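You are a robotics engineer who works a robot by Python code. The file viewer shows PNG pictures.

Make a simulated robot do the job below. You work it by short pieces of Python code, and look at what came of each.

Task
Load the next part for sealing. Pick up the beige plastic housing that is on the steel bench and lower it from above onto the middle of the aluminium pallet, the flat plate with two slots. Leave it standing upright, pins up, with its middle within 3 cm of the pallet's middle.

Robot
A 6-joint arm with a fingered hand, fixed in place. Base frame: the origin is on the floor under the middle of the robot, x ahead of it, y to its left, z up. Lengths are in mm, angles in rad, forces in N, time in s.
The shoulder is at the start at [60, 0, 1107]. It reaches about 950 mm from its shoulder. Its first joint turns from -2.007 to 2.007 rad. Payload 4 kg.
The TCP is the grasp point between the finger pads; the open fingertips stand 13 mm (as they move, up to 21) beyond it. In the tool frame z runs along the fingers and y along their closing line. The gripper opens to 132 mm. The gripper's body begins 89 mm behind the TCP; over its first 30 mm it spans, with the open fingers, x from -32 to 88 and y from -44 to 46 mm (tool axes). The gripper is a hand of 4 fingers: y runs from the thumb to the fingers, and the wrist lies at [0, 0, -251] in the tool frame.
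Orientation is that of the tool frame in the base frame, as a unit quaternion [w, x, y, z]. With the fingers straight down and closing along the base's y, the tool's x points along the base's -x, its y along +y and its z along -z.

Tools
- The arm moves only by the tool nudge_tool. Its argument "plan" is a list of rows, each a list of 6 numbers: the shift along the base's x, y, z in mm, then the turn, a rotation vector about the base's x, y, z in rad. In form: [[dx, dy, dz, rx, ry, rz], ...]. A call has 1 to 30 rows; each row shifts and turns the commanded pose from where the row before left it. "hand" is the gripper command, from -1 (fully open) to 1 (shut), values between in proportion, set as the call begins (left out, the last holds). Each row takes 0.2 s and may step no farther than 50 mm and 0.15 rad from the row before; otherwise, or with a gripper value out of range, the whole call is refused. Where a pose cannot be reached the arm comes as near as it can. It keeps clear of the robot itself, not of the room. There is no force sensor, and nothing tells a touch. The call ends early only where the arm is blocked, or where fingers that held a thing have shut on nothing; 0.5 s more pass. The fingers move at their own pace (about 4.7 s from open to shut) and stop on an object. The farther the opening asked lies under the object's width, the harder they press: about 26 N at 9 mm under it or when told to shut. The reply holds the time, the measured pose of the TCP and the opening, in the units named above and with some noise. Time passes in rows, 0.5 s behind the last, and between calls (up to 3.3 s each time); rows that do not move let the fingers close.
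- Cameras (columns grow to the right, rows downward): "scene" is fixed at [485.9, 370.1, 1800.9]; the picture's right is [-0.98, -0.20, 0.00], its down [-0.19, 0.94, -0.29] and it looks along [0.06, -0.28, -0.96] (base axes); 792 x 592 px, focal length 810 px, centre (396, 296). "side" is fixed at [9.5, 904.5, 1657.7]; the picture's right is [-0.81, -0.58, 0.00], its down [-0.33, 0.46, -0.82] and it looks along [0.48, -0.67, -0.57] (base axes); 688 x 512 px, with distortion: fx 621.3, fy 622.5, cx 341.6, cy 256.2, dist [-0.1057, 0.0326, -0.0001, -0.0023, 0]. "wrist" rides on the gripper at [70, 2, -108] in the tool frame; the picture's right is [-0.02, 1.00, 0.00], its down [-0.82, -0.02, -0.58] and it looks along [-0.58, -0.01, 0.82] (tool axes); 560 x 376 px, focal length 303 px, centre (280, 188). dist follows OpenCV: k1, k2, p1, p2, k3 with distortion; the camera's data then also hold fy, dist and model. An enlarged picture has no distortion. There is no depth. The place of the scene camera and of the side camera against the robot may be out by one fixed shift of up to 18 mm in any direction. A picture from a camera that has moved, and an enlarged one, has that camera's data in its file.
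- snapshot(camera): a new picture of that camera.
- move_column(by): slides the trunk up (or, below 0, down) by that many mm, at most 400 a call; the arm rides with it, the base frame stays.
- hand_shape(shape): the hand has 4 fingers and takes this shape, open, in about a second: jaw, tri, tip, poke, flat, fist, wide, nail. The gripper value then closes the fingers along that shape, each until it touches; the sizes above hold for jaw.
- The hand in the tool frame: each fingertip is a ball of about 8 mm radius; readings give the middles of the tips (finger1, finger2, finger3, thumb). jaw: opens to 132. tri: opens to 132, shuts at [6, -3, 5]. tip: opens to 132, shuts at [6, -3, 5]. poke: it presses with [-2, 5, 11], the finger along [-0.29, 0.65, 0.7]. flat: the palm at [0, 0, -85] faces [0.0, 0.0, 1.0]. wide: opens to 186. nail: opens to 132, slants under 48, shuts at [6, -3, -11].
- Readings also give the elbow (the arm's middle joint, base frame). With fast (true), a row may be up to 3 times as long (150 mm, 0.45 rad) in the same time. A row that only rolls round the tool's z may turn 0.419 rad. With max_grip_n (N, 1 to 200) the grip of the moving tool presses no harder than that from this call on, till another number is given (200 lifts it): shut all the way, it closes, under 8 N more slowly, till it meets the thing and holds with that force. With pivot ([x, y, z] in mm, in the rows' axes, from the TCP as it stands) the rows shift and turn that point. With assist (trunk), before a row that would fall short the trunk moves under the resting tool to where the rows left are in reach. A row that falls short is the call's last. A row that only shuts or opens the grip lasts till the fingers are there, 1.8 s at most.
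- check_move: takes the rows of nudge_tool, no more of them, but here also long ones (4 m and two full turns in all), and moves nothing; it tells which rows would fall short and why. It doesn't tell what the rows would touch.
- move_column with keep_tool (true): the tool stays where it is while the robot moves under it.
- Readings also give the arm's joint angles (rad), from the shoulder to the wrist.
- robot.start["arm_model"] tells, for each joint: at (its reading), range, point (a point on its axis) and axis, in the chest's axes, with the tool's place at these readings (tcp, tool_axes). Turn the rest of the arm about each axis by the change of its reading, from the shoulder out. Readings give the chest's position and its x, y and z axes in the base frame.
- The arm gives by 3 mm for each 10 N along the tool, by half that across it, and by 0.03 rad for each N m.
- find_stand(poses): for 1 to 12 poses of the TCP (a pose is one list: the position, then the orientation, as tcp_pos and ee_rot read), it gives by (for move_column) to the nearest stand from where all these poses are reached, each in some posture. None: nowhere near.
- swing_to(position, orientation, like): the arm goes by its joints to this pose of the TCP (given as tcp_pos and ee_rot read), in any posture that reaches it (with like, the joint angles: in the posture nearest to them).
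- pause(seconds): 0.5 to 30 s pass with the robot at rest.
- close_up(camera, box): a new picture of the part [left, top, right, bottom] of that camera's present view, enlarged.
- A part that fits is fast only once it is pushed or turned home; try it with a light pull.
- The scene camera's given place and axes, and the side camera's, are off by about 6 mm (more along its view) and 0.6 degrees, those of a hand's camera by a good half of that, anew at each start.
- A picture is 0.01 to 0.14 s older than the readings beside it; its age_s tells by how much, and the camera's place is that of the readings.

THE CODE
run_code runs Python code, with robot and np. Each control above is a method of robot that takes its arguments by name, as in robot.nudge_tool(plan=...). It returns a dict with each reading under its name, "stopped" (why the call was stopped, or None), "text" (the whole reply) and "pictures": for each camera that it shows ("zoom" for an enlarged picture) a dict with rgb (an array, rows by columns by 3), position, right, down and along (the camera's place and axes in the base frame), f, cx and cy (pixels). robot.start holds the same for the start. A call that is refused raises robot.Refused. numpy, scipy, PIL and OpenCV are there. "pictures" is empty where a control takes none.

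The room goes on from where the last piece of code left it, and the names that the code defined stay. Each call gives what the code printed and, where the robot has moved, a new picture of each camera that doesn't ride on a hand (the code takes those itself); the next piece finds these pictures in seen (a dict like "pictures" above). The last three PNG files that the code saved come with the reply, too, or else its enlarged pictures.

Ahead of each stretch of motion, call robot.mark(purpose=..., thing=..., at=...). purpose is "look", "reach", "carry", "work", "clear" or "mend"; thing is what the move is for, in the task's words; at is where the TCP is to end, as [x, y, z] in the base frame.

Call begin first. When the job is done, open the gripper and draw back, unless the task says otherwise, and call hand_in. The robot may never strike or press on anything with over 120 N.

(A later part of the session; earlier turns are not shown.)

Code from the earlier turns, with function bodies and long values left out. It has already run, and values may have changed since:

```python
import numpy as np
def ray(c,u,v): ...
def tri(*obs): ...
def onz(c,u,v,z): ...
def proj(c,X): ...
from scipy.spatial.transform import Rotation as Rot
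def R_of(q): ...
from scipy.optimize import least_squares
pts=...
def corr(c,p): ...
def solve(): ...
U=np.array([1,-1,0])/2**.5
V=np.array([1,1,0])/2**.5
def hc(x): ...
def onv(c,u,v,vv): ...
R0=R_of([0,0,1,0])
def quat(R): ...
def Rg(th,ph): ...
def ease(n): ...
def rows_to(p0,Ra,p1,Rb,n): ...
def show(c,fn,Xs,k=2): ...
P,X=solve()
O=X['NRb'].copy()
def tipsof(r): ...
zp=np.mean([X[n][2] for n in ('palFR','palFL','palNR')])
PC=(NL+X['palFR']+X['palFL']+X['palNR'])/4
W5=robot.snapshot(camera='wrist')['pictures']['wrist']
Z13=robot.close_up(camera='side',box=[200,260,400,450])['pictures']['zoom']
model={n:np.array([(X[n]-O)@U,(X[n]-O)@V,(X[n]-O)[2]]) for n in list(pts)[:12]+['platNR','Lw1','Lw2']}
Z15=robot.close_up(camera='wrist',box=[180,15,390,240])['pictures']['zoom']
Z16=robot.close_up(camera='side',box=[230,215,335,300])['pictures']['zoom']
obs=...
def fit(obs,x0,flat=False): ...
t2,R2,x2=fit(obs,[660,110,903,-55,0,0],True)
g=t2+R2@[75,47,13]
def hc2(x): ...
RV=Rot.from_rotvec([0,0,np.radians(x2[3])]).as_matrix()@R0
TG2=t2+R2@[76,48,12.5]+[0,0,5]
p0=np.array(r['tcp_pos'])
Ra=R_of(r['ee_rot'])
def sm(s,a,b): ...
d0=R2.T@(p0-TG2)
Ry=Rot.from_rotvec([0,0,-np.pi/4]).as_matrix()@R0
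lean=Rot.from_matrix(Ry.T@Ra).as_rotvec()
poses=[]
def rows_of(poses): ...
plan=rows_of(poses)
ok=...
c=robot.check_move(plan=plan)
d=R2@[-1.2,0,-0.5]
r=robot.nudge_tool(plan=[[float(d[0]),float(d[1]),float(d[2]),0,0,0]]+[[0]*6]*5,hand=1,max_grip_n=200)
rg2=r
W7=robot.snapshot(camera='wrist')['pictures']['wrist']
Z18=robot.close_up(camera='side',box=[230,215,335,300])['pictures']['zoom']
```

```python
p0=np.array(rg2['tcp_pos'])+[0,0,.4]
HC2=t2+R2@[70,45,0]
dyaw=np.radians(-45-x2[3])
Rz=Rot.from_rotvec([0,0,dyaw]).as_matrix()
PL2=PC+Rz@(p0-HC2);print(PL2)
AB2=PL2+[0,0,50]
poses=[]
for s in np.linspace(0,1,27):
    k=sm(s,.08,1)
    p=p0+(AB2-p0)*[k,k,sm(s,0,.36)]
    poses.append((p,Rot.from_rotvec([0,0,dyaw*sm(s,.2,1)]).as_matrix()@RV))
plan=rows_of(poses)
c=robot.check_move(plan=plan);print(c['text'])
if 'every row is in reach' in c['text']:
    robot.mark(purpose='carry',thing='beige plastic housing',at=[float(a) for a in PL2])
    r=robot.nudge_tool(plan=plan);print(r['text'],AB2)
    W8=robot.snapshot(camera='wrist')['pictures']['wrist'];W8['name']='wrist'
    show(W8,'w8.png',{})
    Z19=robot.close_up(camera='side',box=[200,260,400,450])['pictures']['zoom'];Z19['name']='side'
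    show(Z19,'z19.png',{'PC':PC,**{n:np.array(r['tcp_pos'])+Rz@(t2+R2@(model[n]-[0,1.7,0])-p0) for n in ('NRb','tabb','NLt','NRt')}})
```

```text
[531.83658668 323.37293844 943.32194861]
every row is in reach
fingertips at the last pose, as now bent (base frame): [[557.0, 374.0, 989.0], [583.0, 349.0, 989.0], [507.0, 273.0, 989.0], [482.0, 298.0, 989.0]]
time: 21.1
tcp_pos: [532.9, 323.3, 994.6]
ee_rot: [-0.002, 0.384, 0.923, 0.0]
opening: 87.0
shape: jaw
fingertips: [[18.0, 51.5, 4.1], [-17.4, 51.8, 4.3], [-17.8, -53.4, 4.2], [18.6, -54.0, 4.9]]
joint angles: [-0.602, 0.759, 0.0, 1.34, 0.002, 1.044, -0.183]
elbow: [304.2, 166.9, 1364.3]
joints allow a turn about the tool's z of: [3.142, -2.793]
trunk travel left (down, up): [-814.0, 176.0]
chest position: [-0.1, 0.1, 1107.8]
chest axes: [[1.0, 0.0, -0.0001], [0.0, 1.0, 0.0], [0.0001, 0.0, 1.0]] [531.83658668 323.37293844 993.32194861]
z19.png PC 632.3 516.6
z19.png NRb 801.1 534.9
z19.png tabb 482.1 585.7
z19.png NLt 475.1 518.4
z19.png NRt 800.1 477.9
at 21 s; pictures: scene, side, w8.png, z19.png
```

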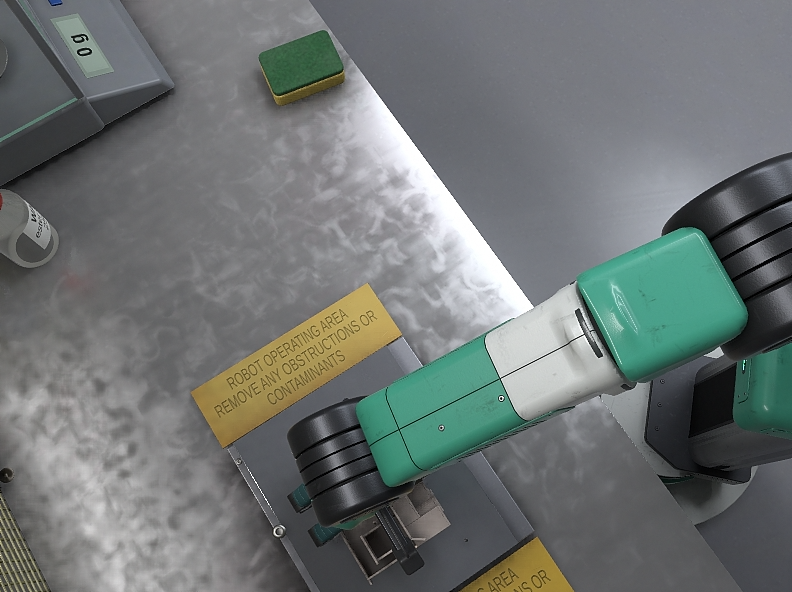

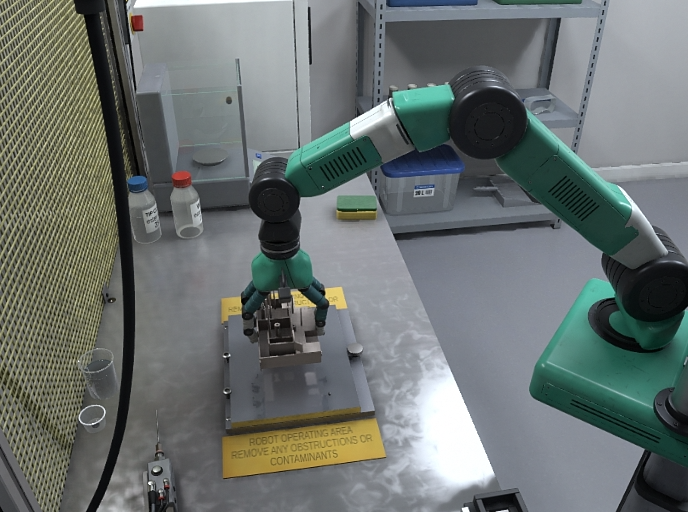

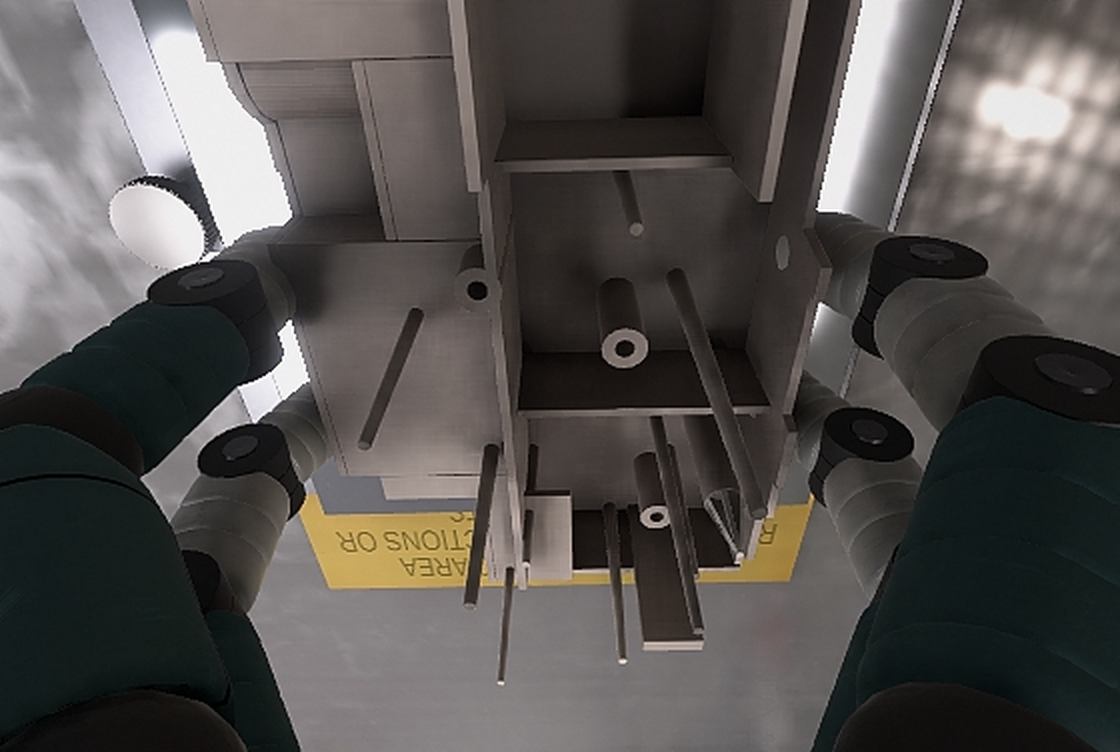

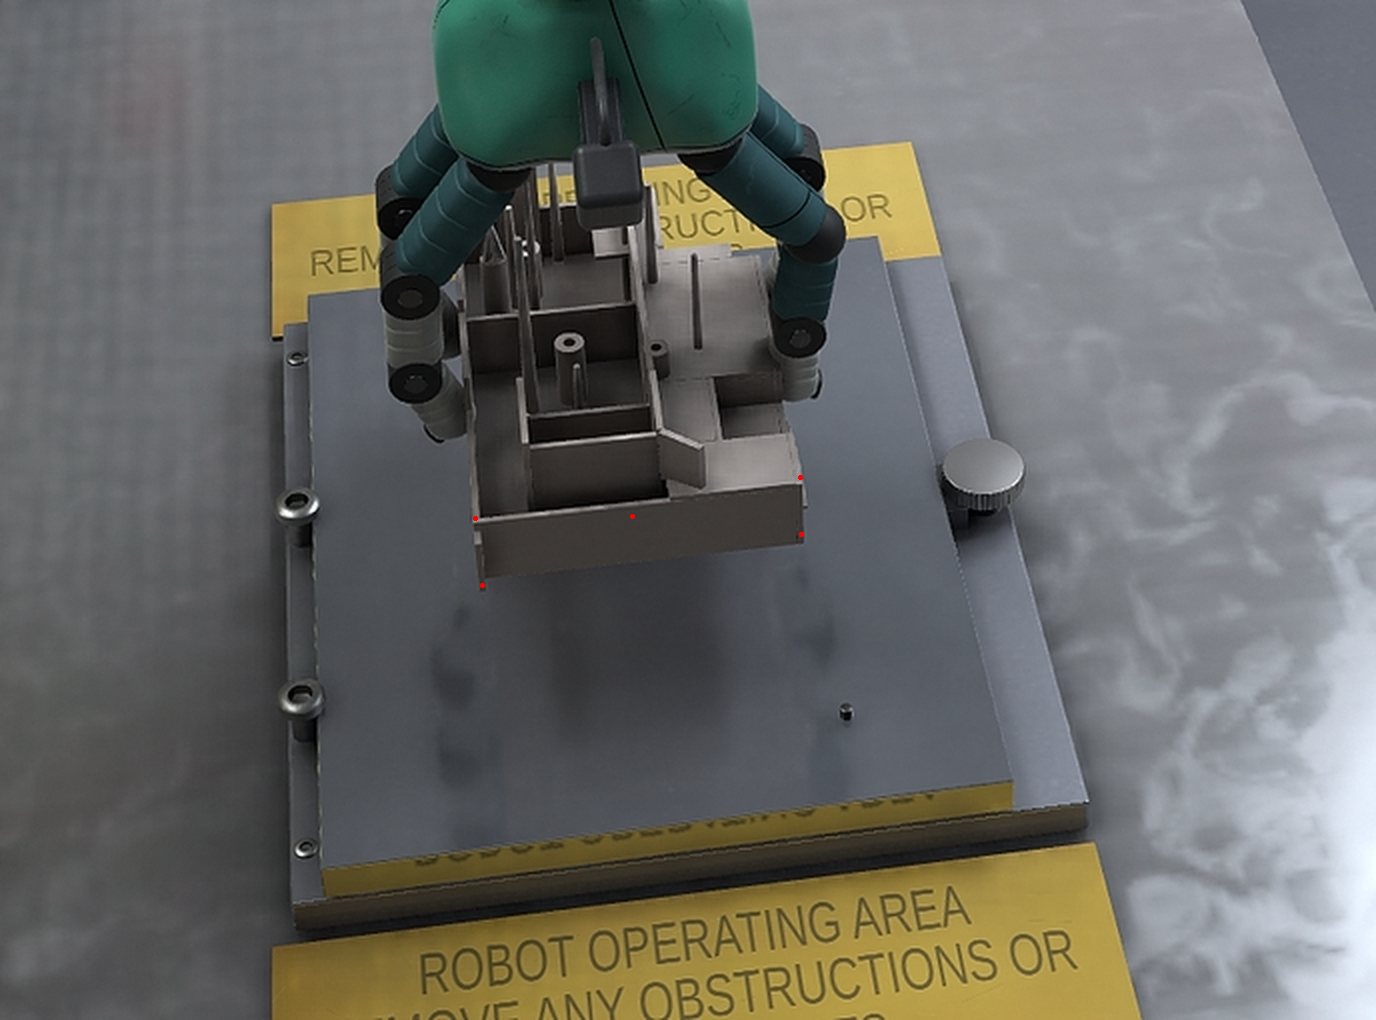

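```python
r=robot.nudge_tool(plan=[[0,0,-float(a),0,0,0] for a in (4,9,11,10,7,5,3,1.8,1)]);print(r['text'],PL2)
W9=robot.snapshot(camera='wrist')['pictures']['wrist'];W9['name']='wrist'
show(W9,'w9.png',{})
Z20=robot.close_up(camera='side',box=[230,300,350,410])['pictures']['zoom'];Z20['name']='side'
show(Z20,'z20.png',{n:PL2+Rz@(t2+R2@(model[n]-[0,1.7,0])-p0) for n in ('NRb','tabb','NLt','NRt')})
```

```text
time: 23.3
tcp_pos: [533.7, 324.0, 943.1]
ee_rot: [-0.002, 0.384, 0.923, 0.0]
opening: 87.0
shape: jaw
fingertips: [[18.0, 51.5, 4.1], [-17.4, 51.8, 4.3], [-17.8, -53.4, 4.2], [18.1, -54.1, 5.1]]
joint angles: [-0.6, 0.824, 0.0, 1.393, 0.002, 0.929, -0.185]
elbow: [318.6, 176.2, 1343.3]
joints allow a turn about the tool's z of: [3.142, -2.793]
trunk travel left (down, up): [-814.0, 176.0]
chest position: [-0.2, -0.0, 1107.8]
chest axes: [[1.0, 0.0, 0.0], [0.0, 1.0, 0.0], [0.0, 0.0, 1.0]] [531.83658668 323.37293844 943.32194861]
z20.png NRb 983.9 775.0
z20.png tabb 447.3 864.2
z20.png NLt 435.7 752.7
z20.png NRt 982.3 682.0
at 23 s; pictures: scene, side, w9.png, z20.png
```

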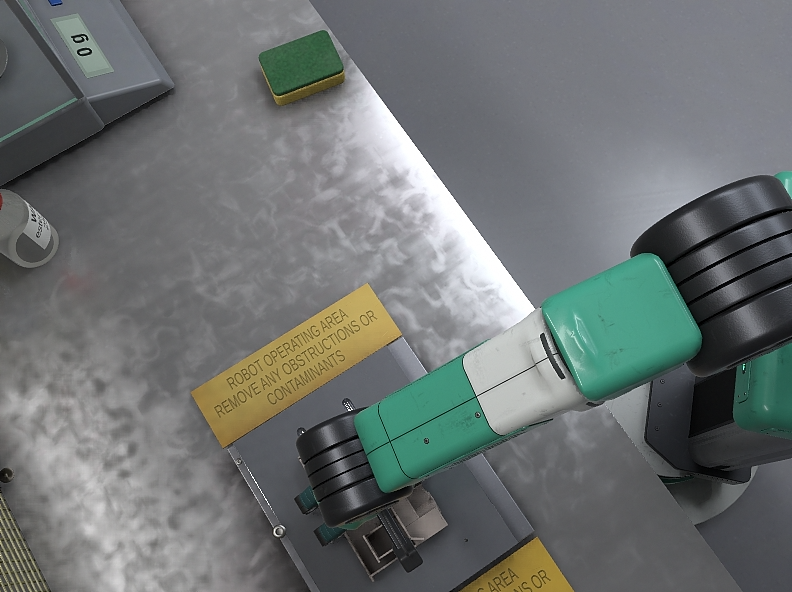

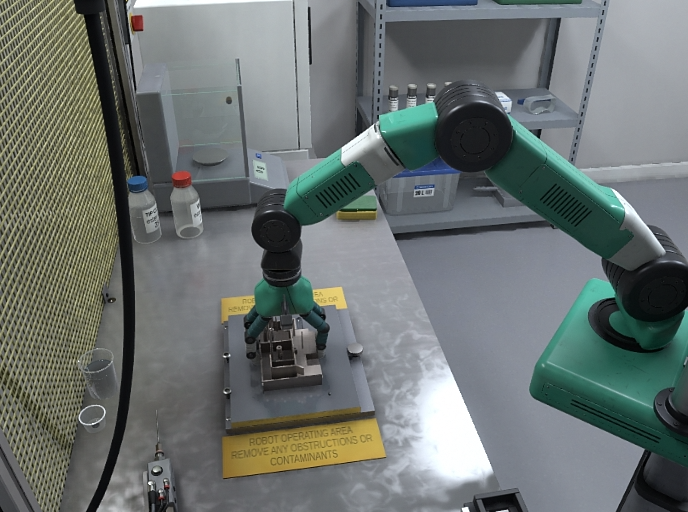

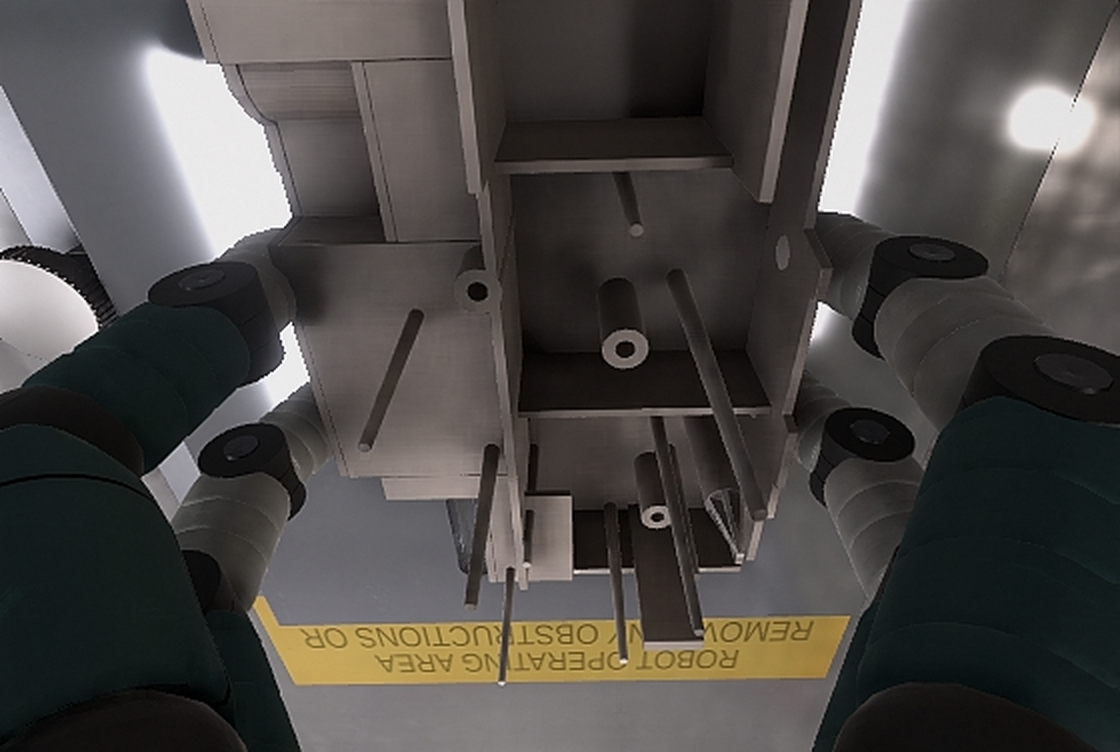

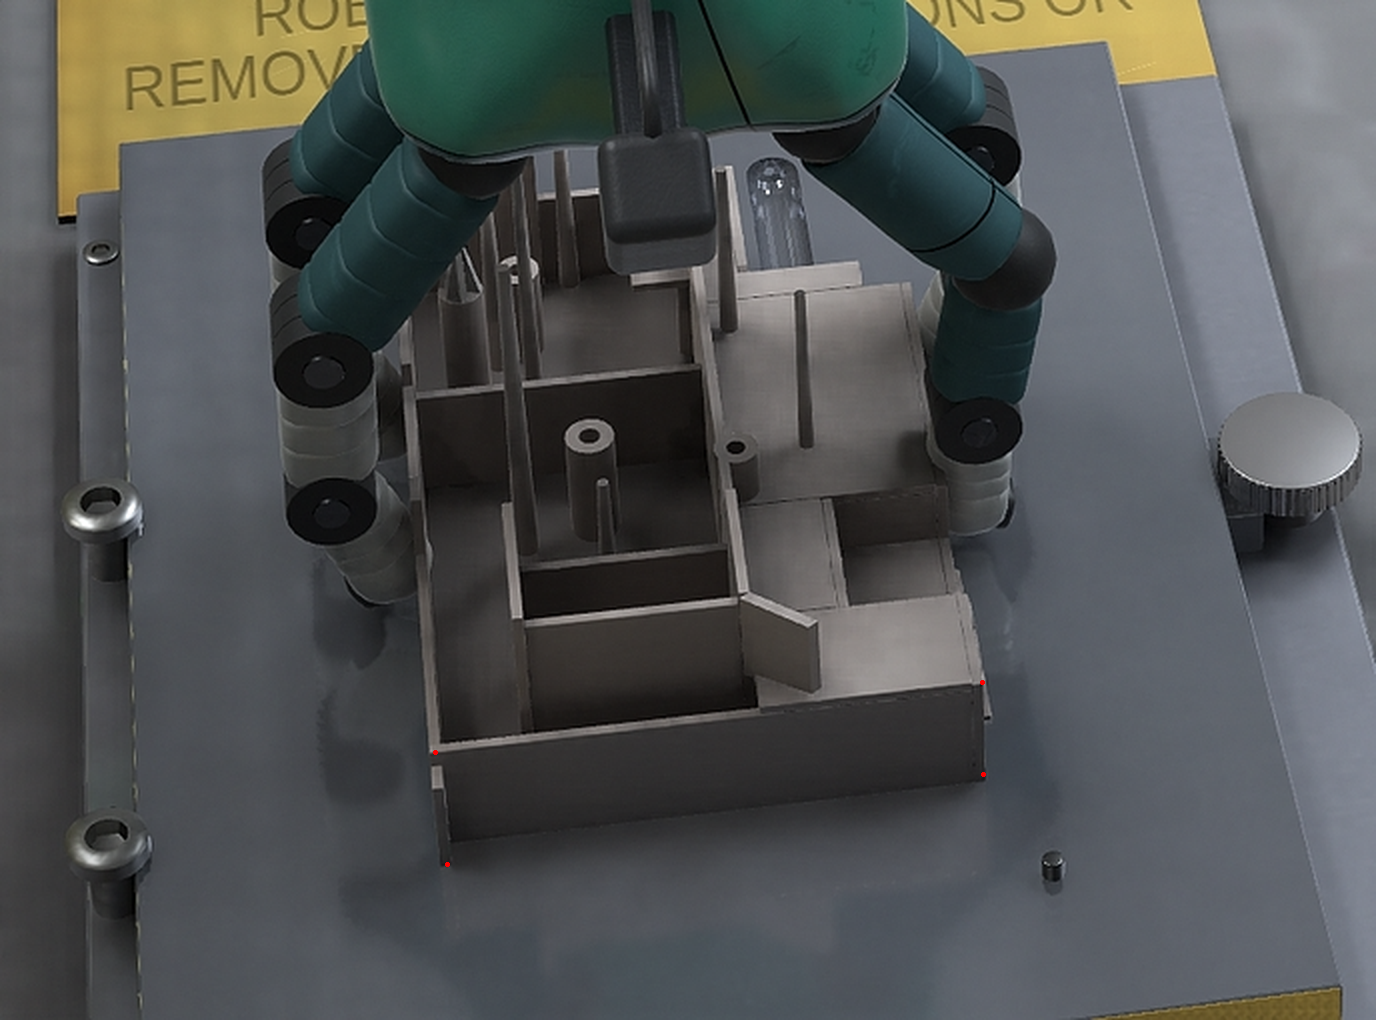

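```python
p1=np.array(r['tcp_pos']);END=p1+[0,0,170]
robot.mark(purpose='clear',thing='beige plastic housing',at=[float(a) for a in END])
r=robot.nudge_tool(plan=[[0]*6]*4,hand=-1);print(r['opening'],r['fingertips'],r['stopped'])
if r['opening']>112:
    Rn=R_of(r['ee_rot'])
    r=robot.nudge_tool(plan=rows_to(p1,Rn,END,Rn,9));print(r['text'])
    Z21=robot.close_up(camera='side',box=[200,275,400,450])['pictures']['zoom'];Z21['name']='side'
    show(Z21,'z21.png',{n:PL2+Rz@(t2+R2@(model[n]-[0,1.7,0])-p0) for n in model})
```

```text
131.9 [[17.7, 73.5, 4.6], [-17.9, 73.3, 5.9], [-18.3, -74.0, 4.8], [18.7, -74.5, 4.9]] None
time: 27.5
tcp_pos: [533.0, 323.5, 1111.5]
ee_rot: [-0.002, 0.384, 0.923, 0.001]
opening: 131.9
shape: jaw
fingertips: [[17.7, 73.5, 4.6], [-17.9, 73.3, 5.9], [-18.3, -74.0, 4.8], [18.7, -74.5, 4.9]]
joint angles: [-0.599, 0.67, 0.0, 1.112, 0.002, 1.36, -0.185]
elbow: [281.6, 151.1, 1388.4]
joints allow a turn about the tool's z of: [3.142, -2.793]
trunk travel left (down, up): [-814.0, 176.0]
chest position: [-0.3, -0.0, 1107.8]
chest axes: [[1.0, 0.0, 0.0001], [0.0, 1.0, 0.0], [-0.0001, 0.0, 1.0]]
z21.png pin far 634.5 186.4
z21.png pin plat 701.3 327.3
z21.png pin near 515.8 311.0
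z21.png boss 569.7 415.2
z21.png boss2 661.3 423.2
z21.png FLt 444.7 276.8
z21.png NLt 473.6 614.5
z21.png NRt 815.8 570.2
z21.png NRb 816.8 628.4
z21.png tabb 480.9 684.2
z21.png platFR 768.0 319.6
z21.png FRt 657.1 248.3
z21.png platNR 792.6 445.2
z21.png Lw1 458.8 455.7
z21.png Lw2 453.7 372.6
at 27 s; pictures: scene, side, z21.png
```

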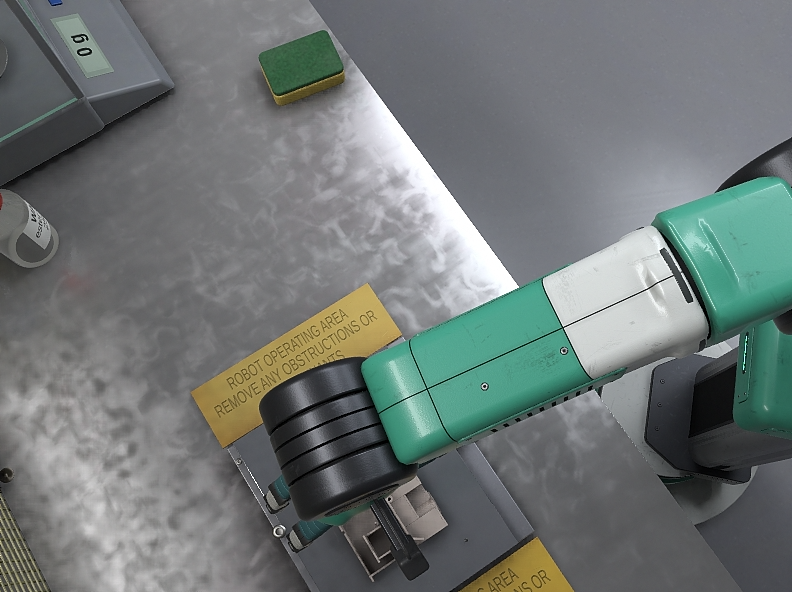

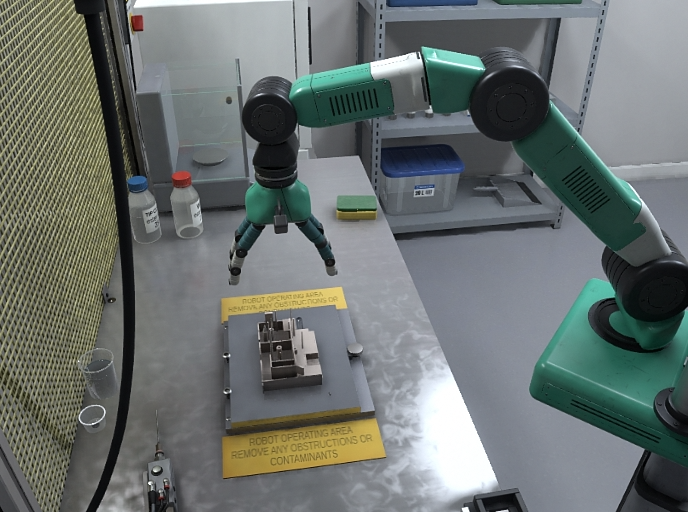

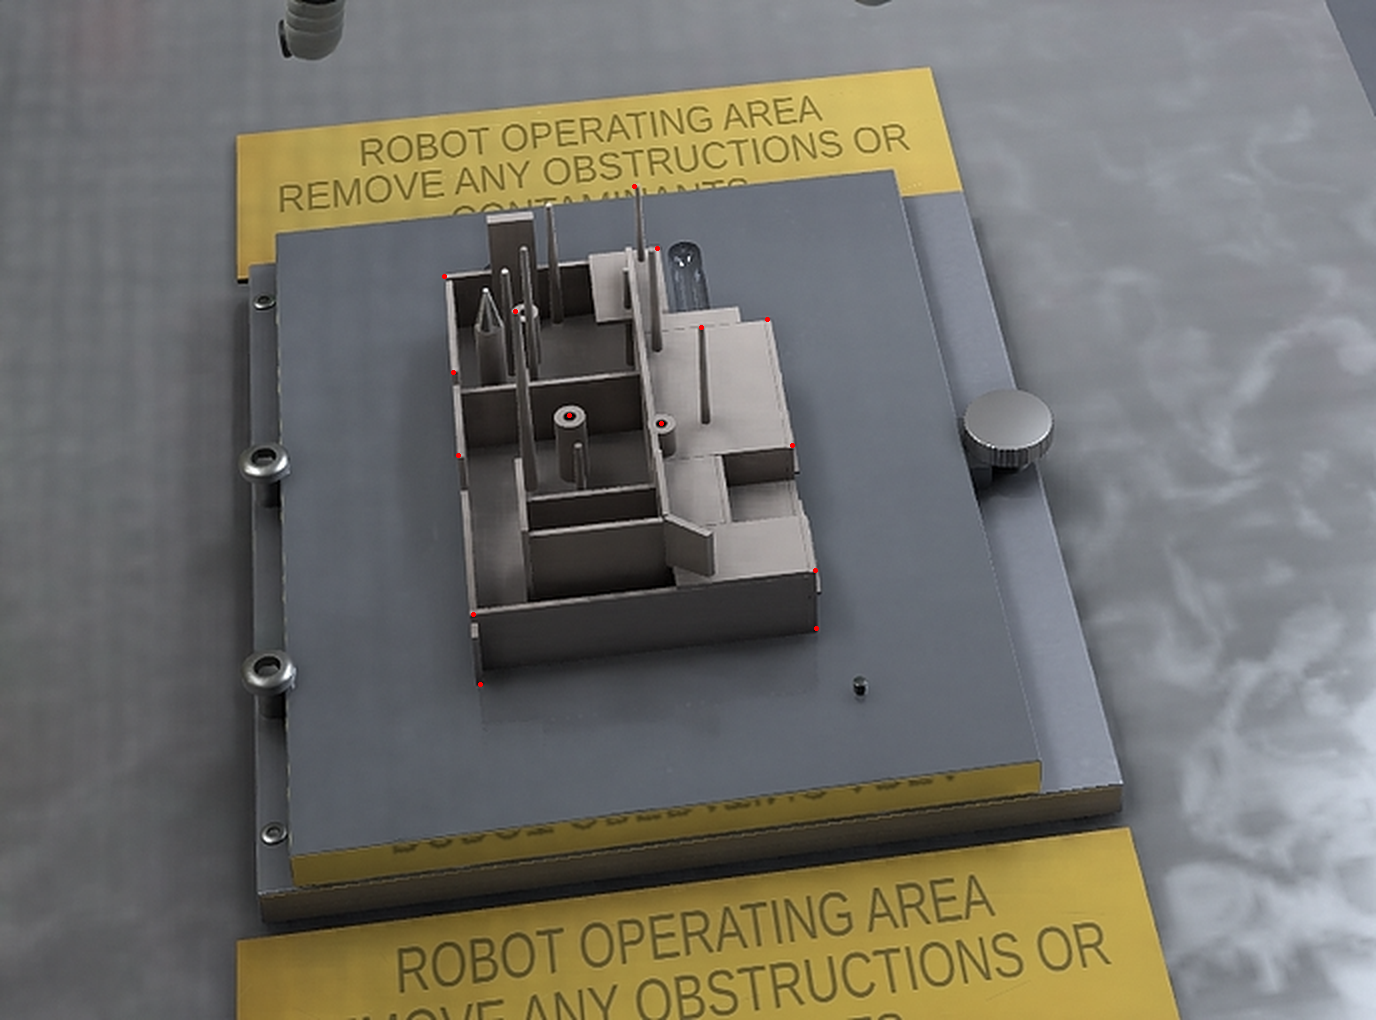

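```python
c=corr(Z21,P)
pc=np.mean([onz(c,u/2,v/2,zp) for u,v in ((276,234),(893,170),(1041,760),(293,856))],0)
h=(onz(c,816/2,572/2,zp+23.3)+onz(c,446/2,275/2,zp+21.2))/2
print(pc,h,np.linalg.norm((h-pc)[:2]))
```

```text
[525.43902109 326.08266628 927.2070586 ] [526.45847907 325.30242721 949.4570586 ] 1.2837708502268297
at 27 s; pictures: none, as the robot has not moved
```

Request:
hand_in()

```text
Handed in.
```

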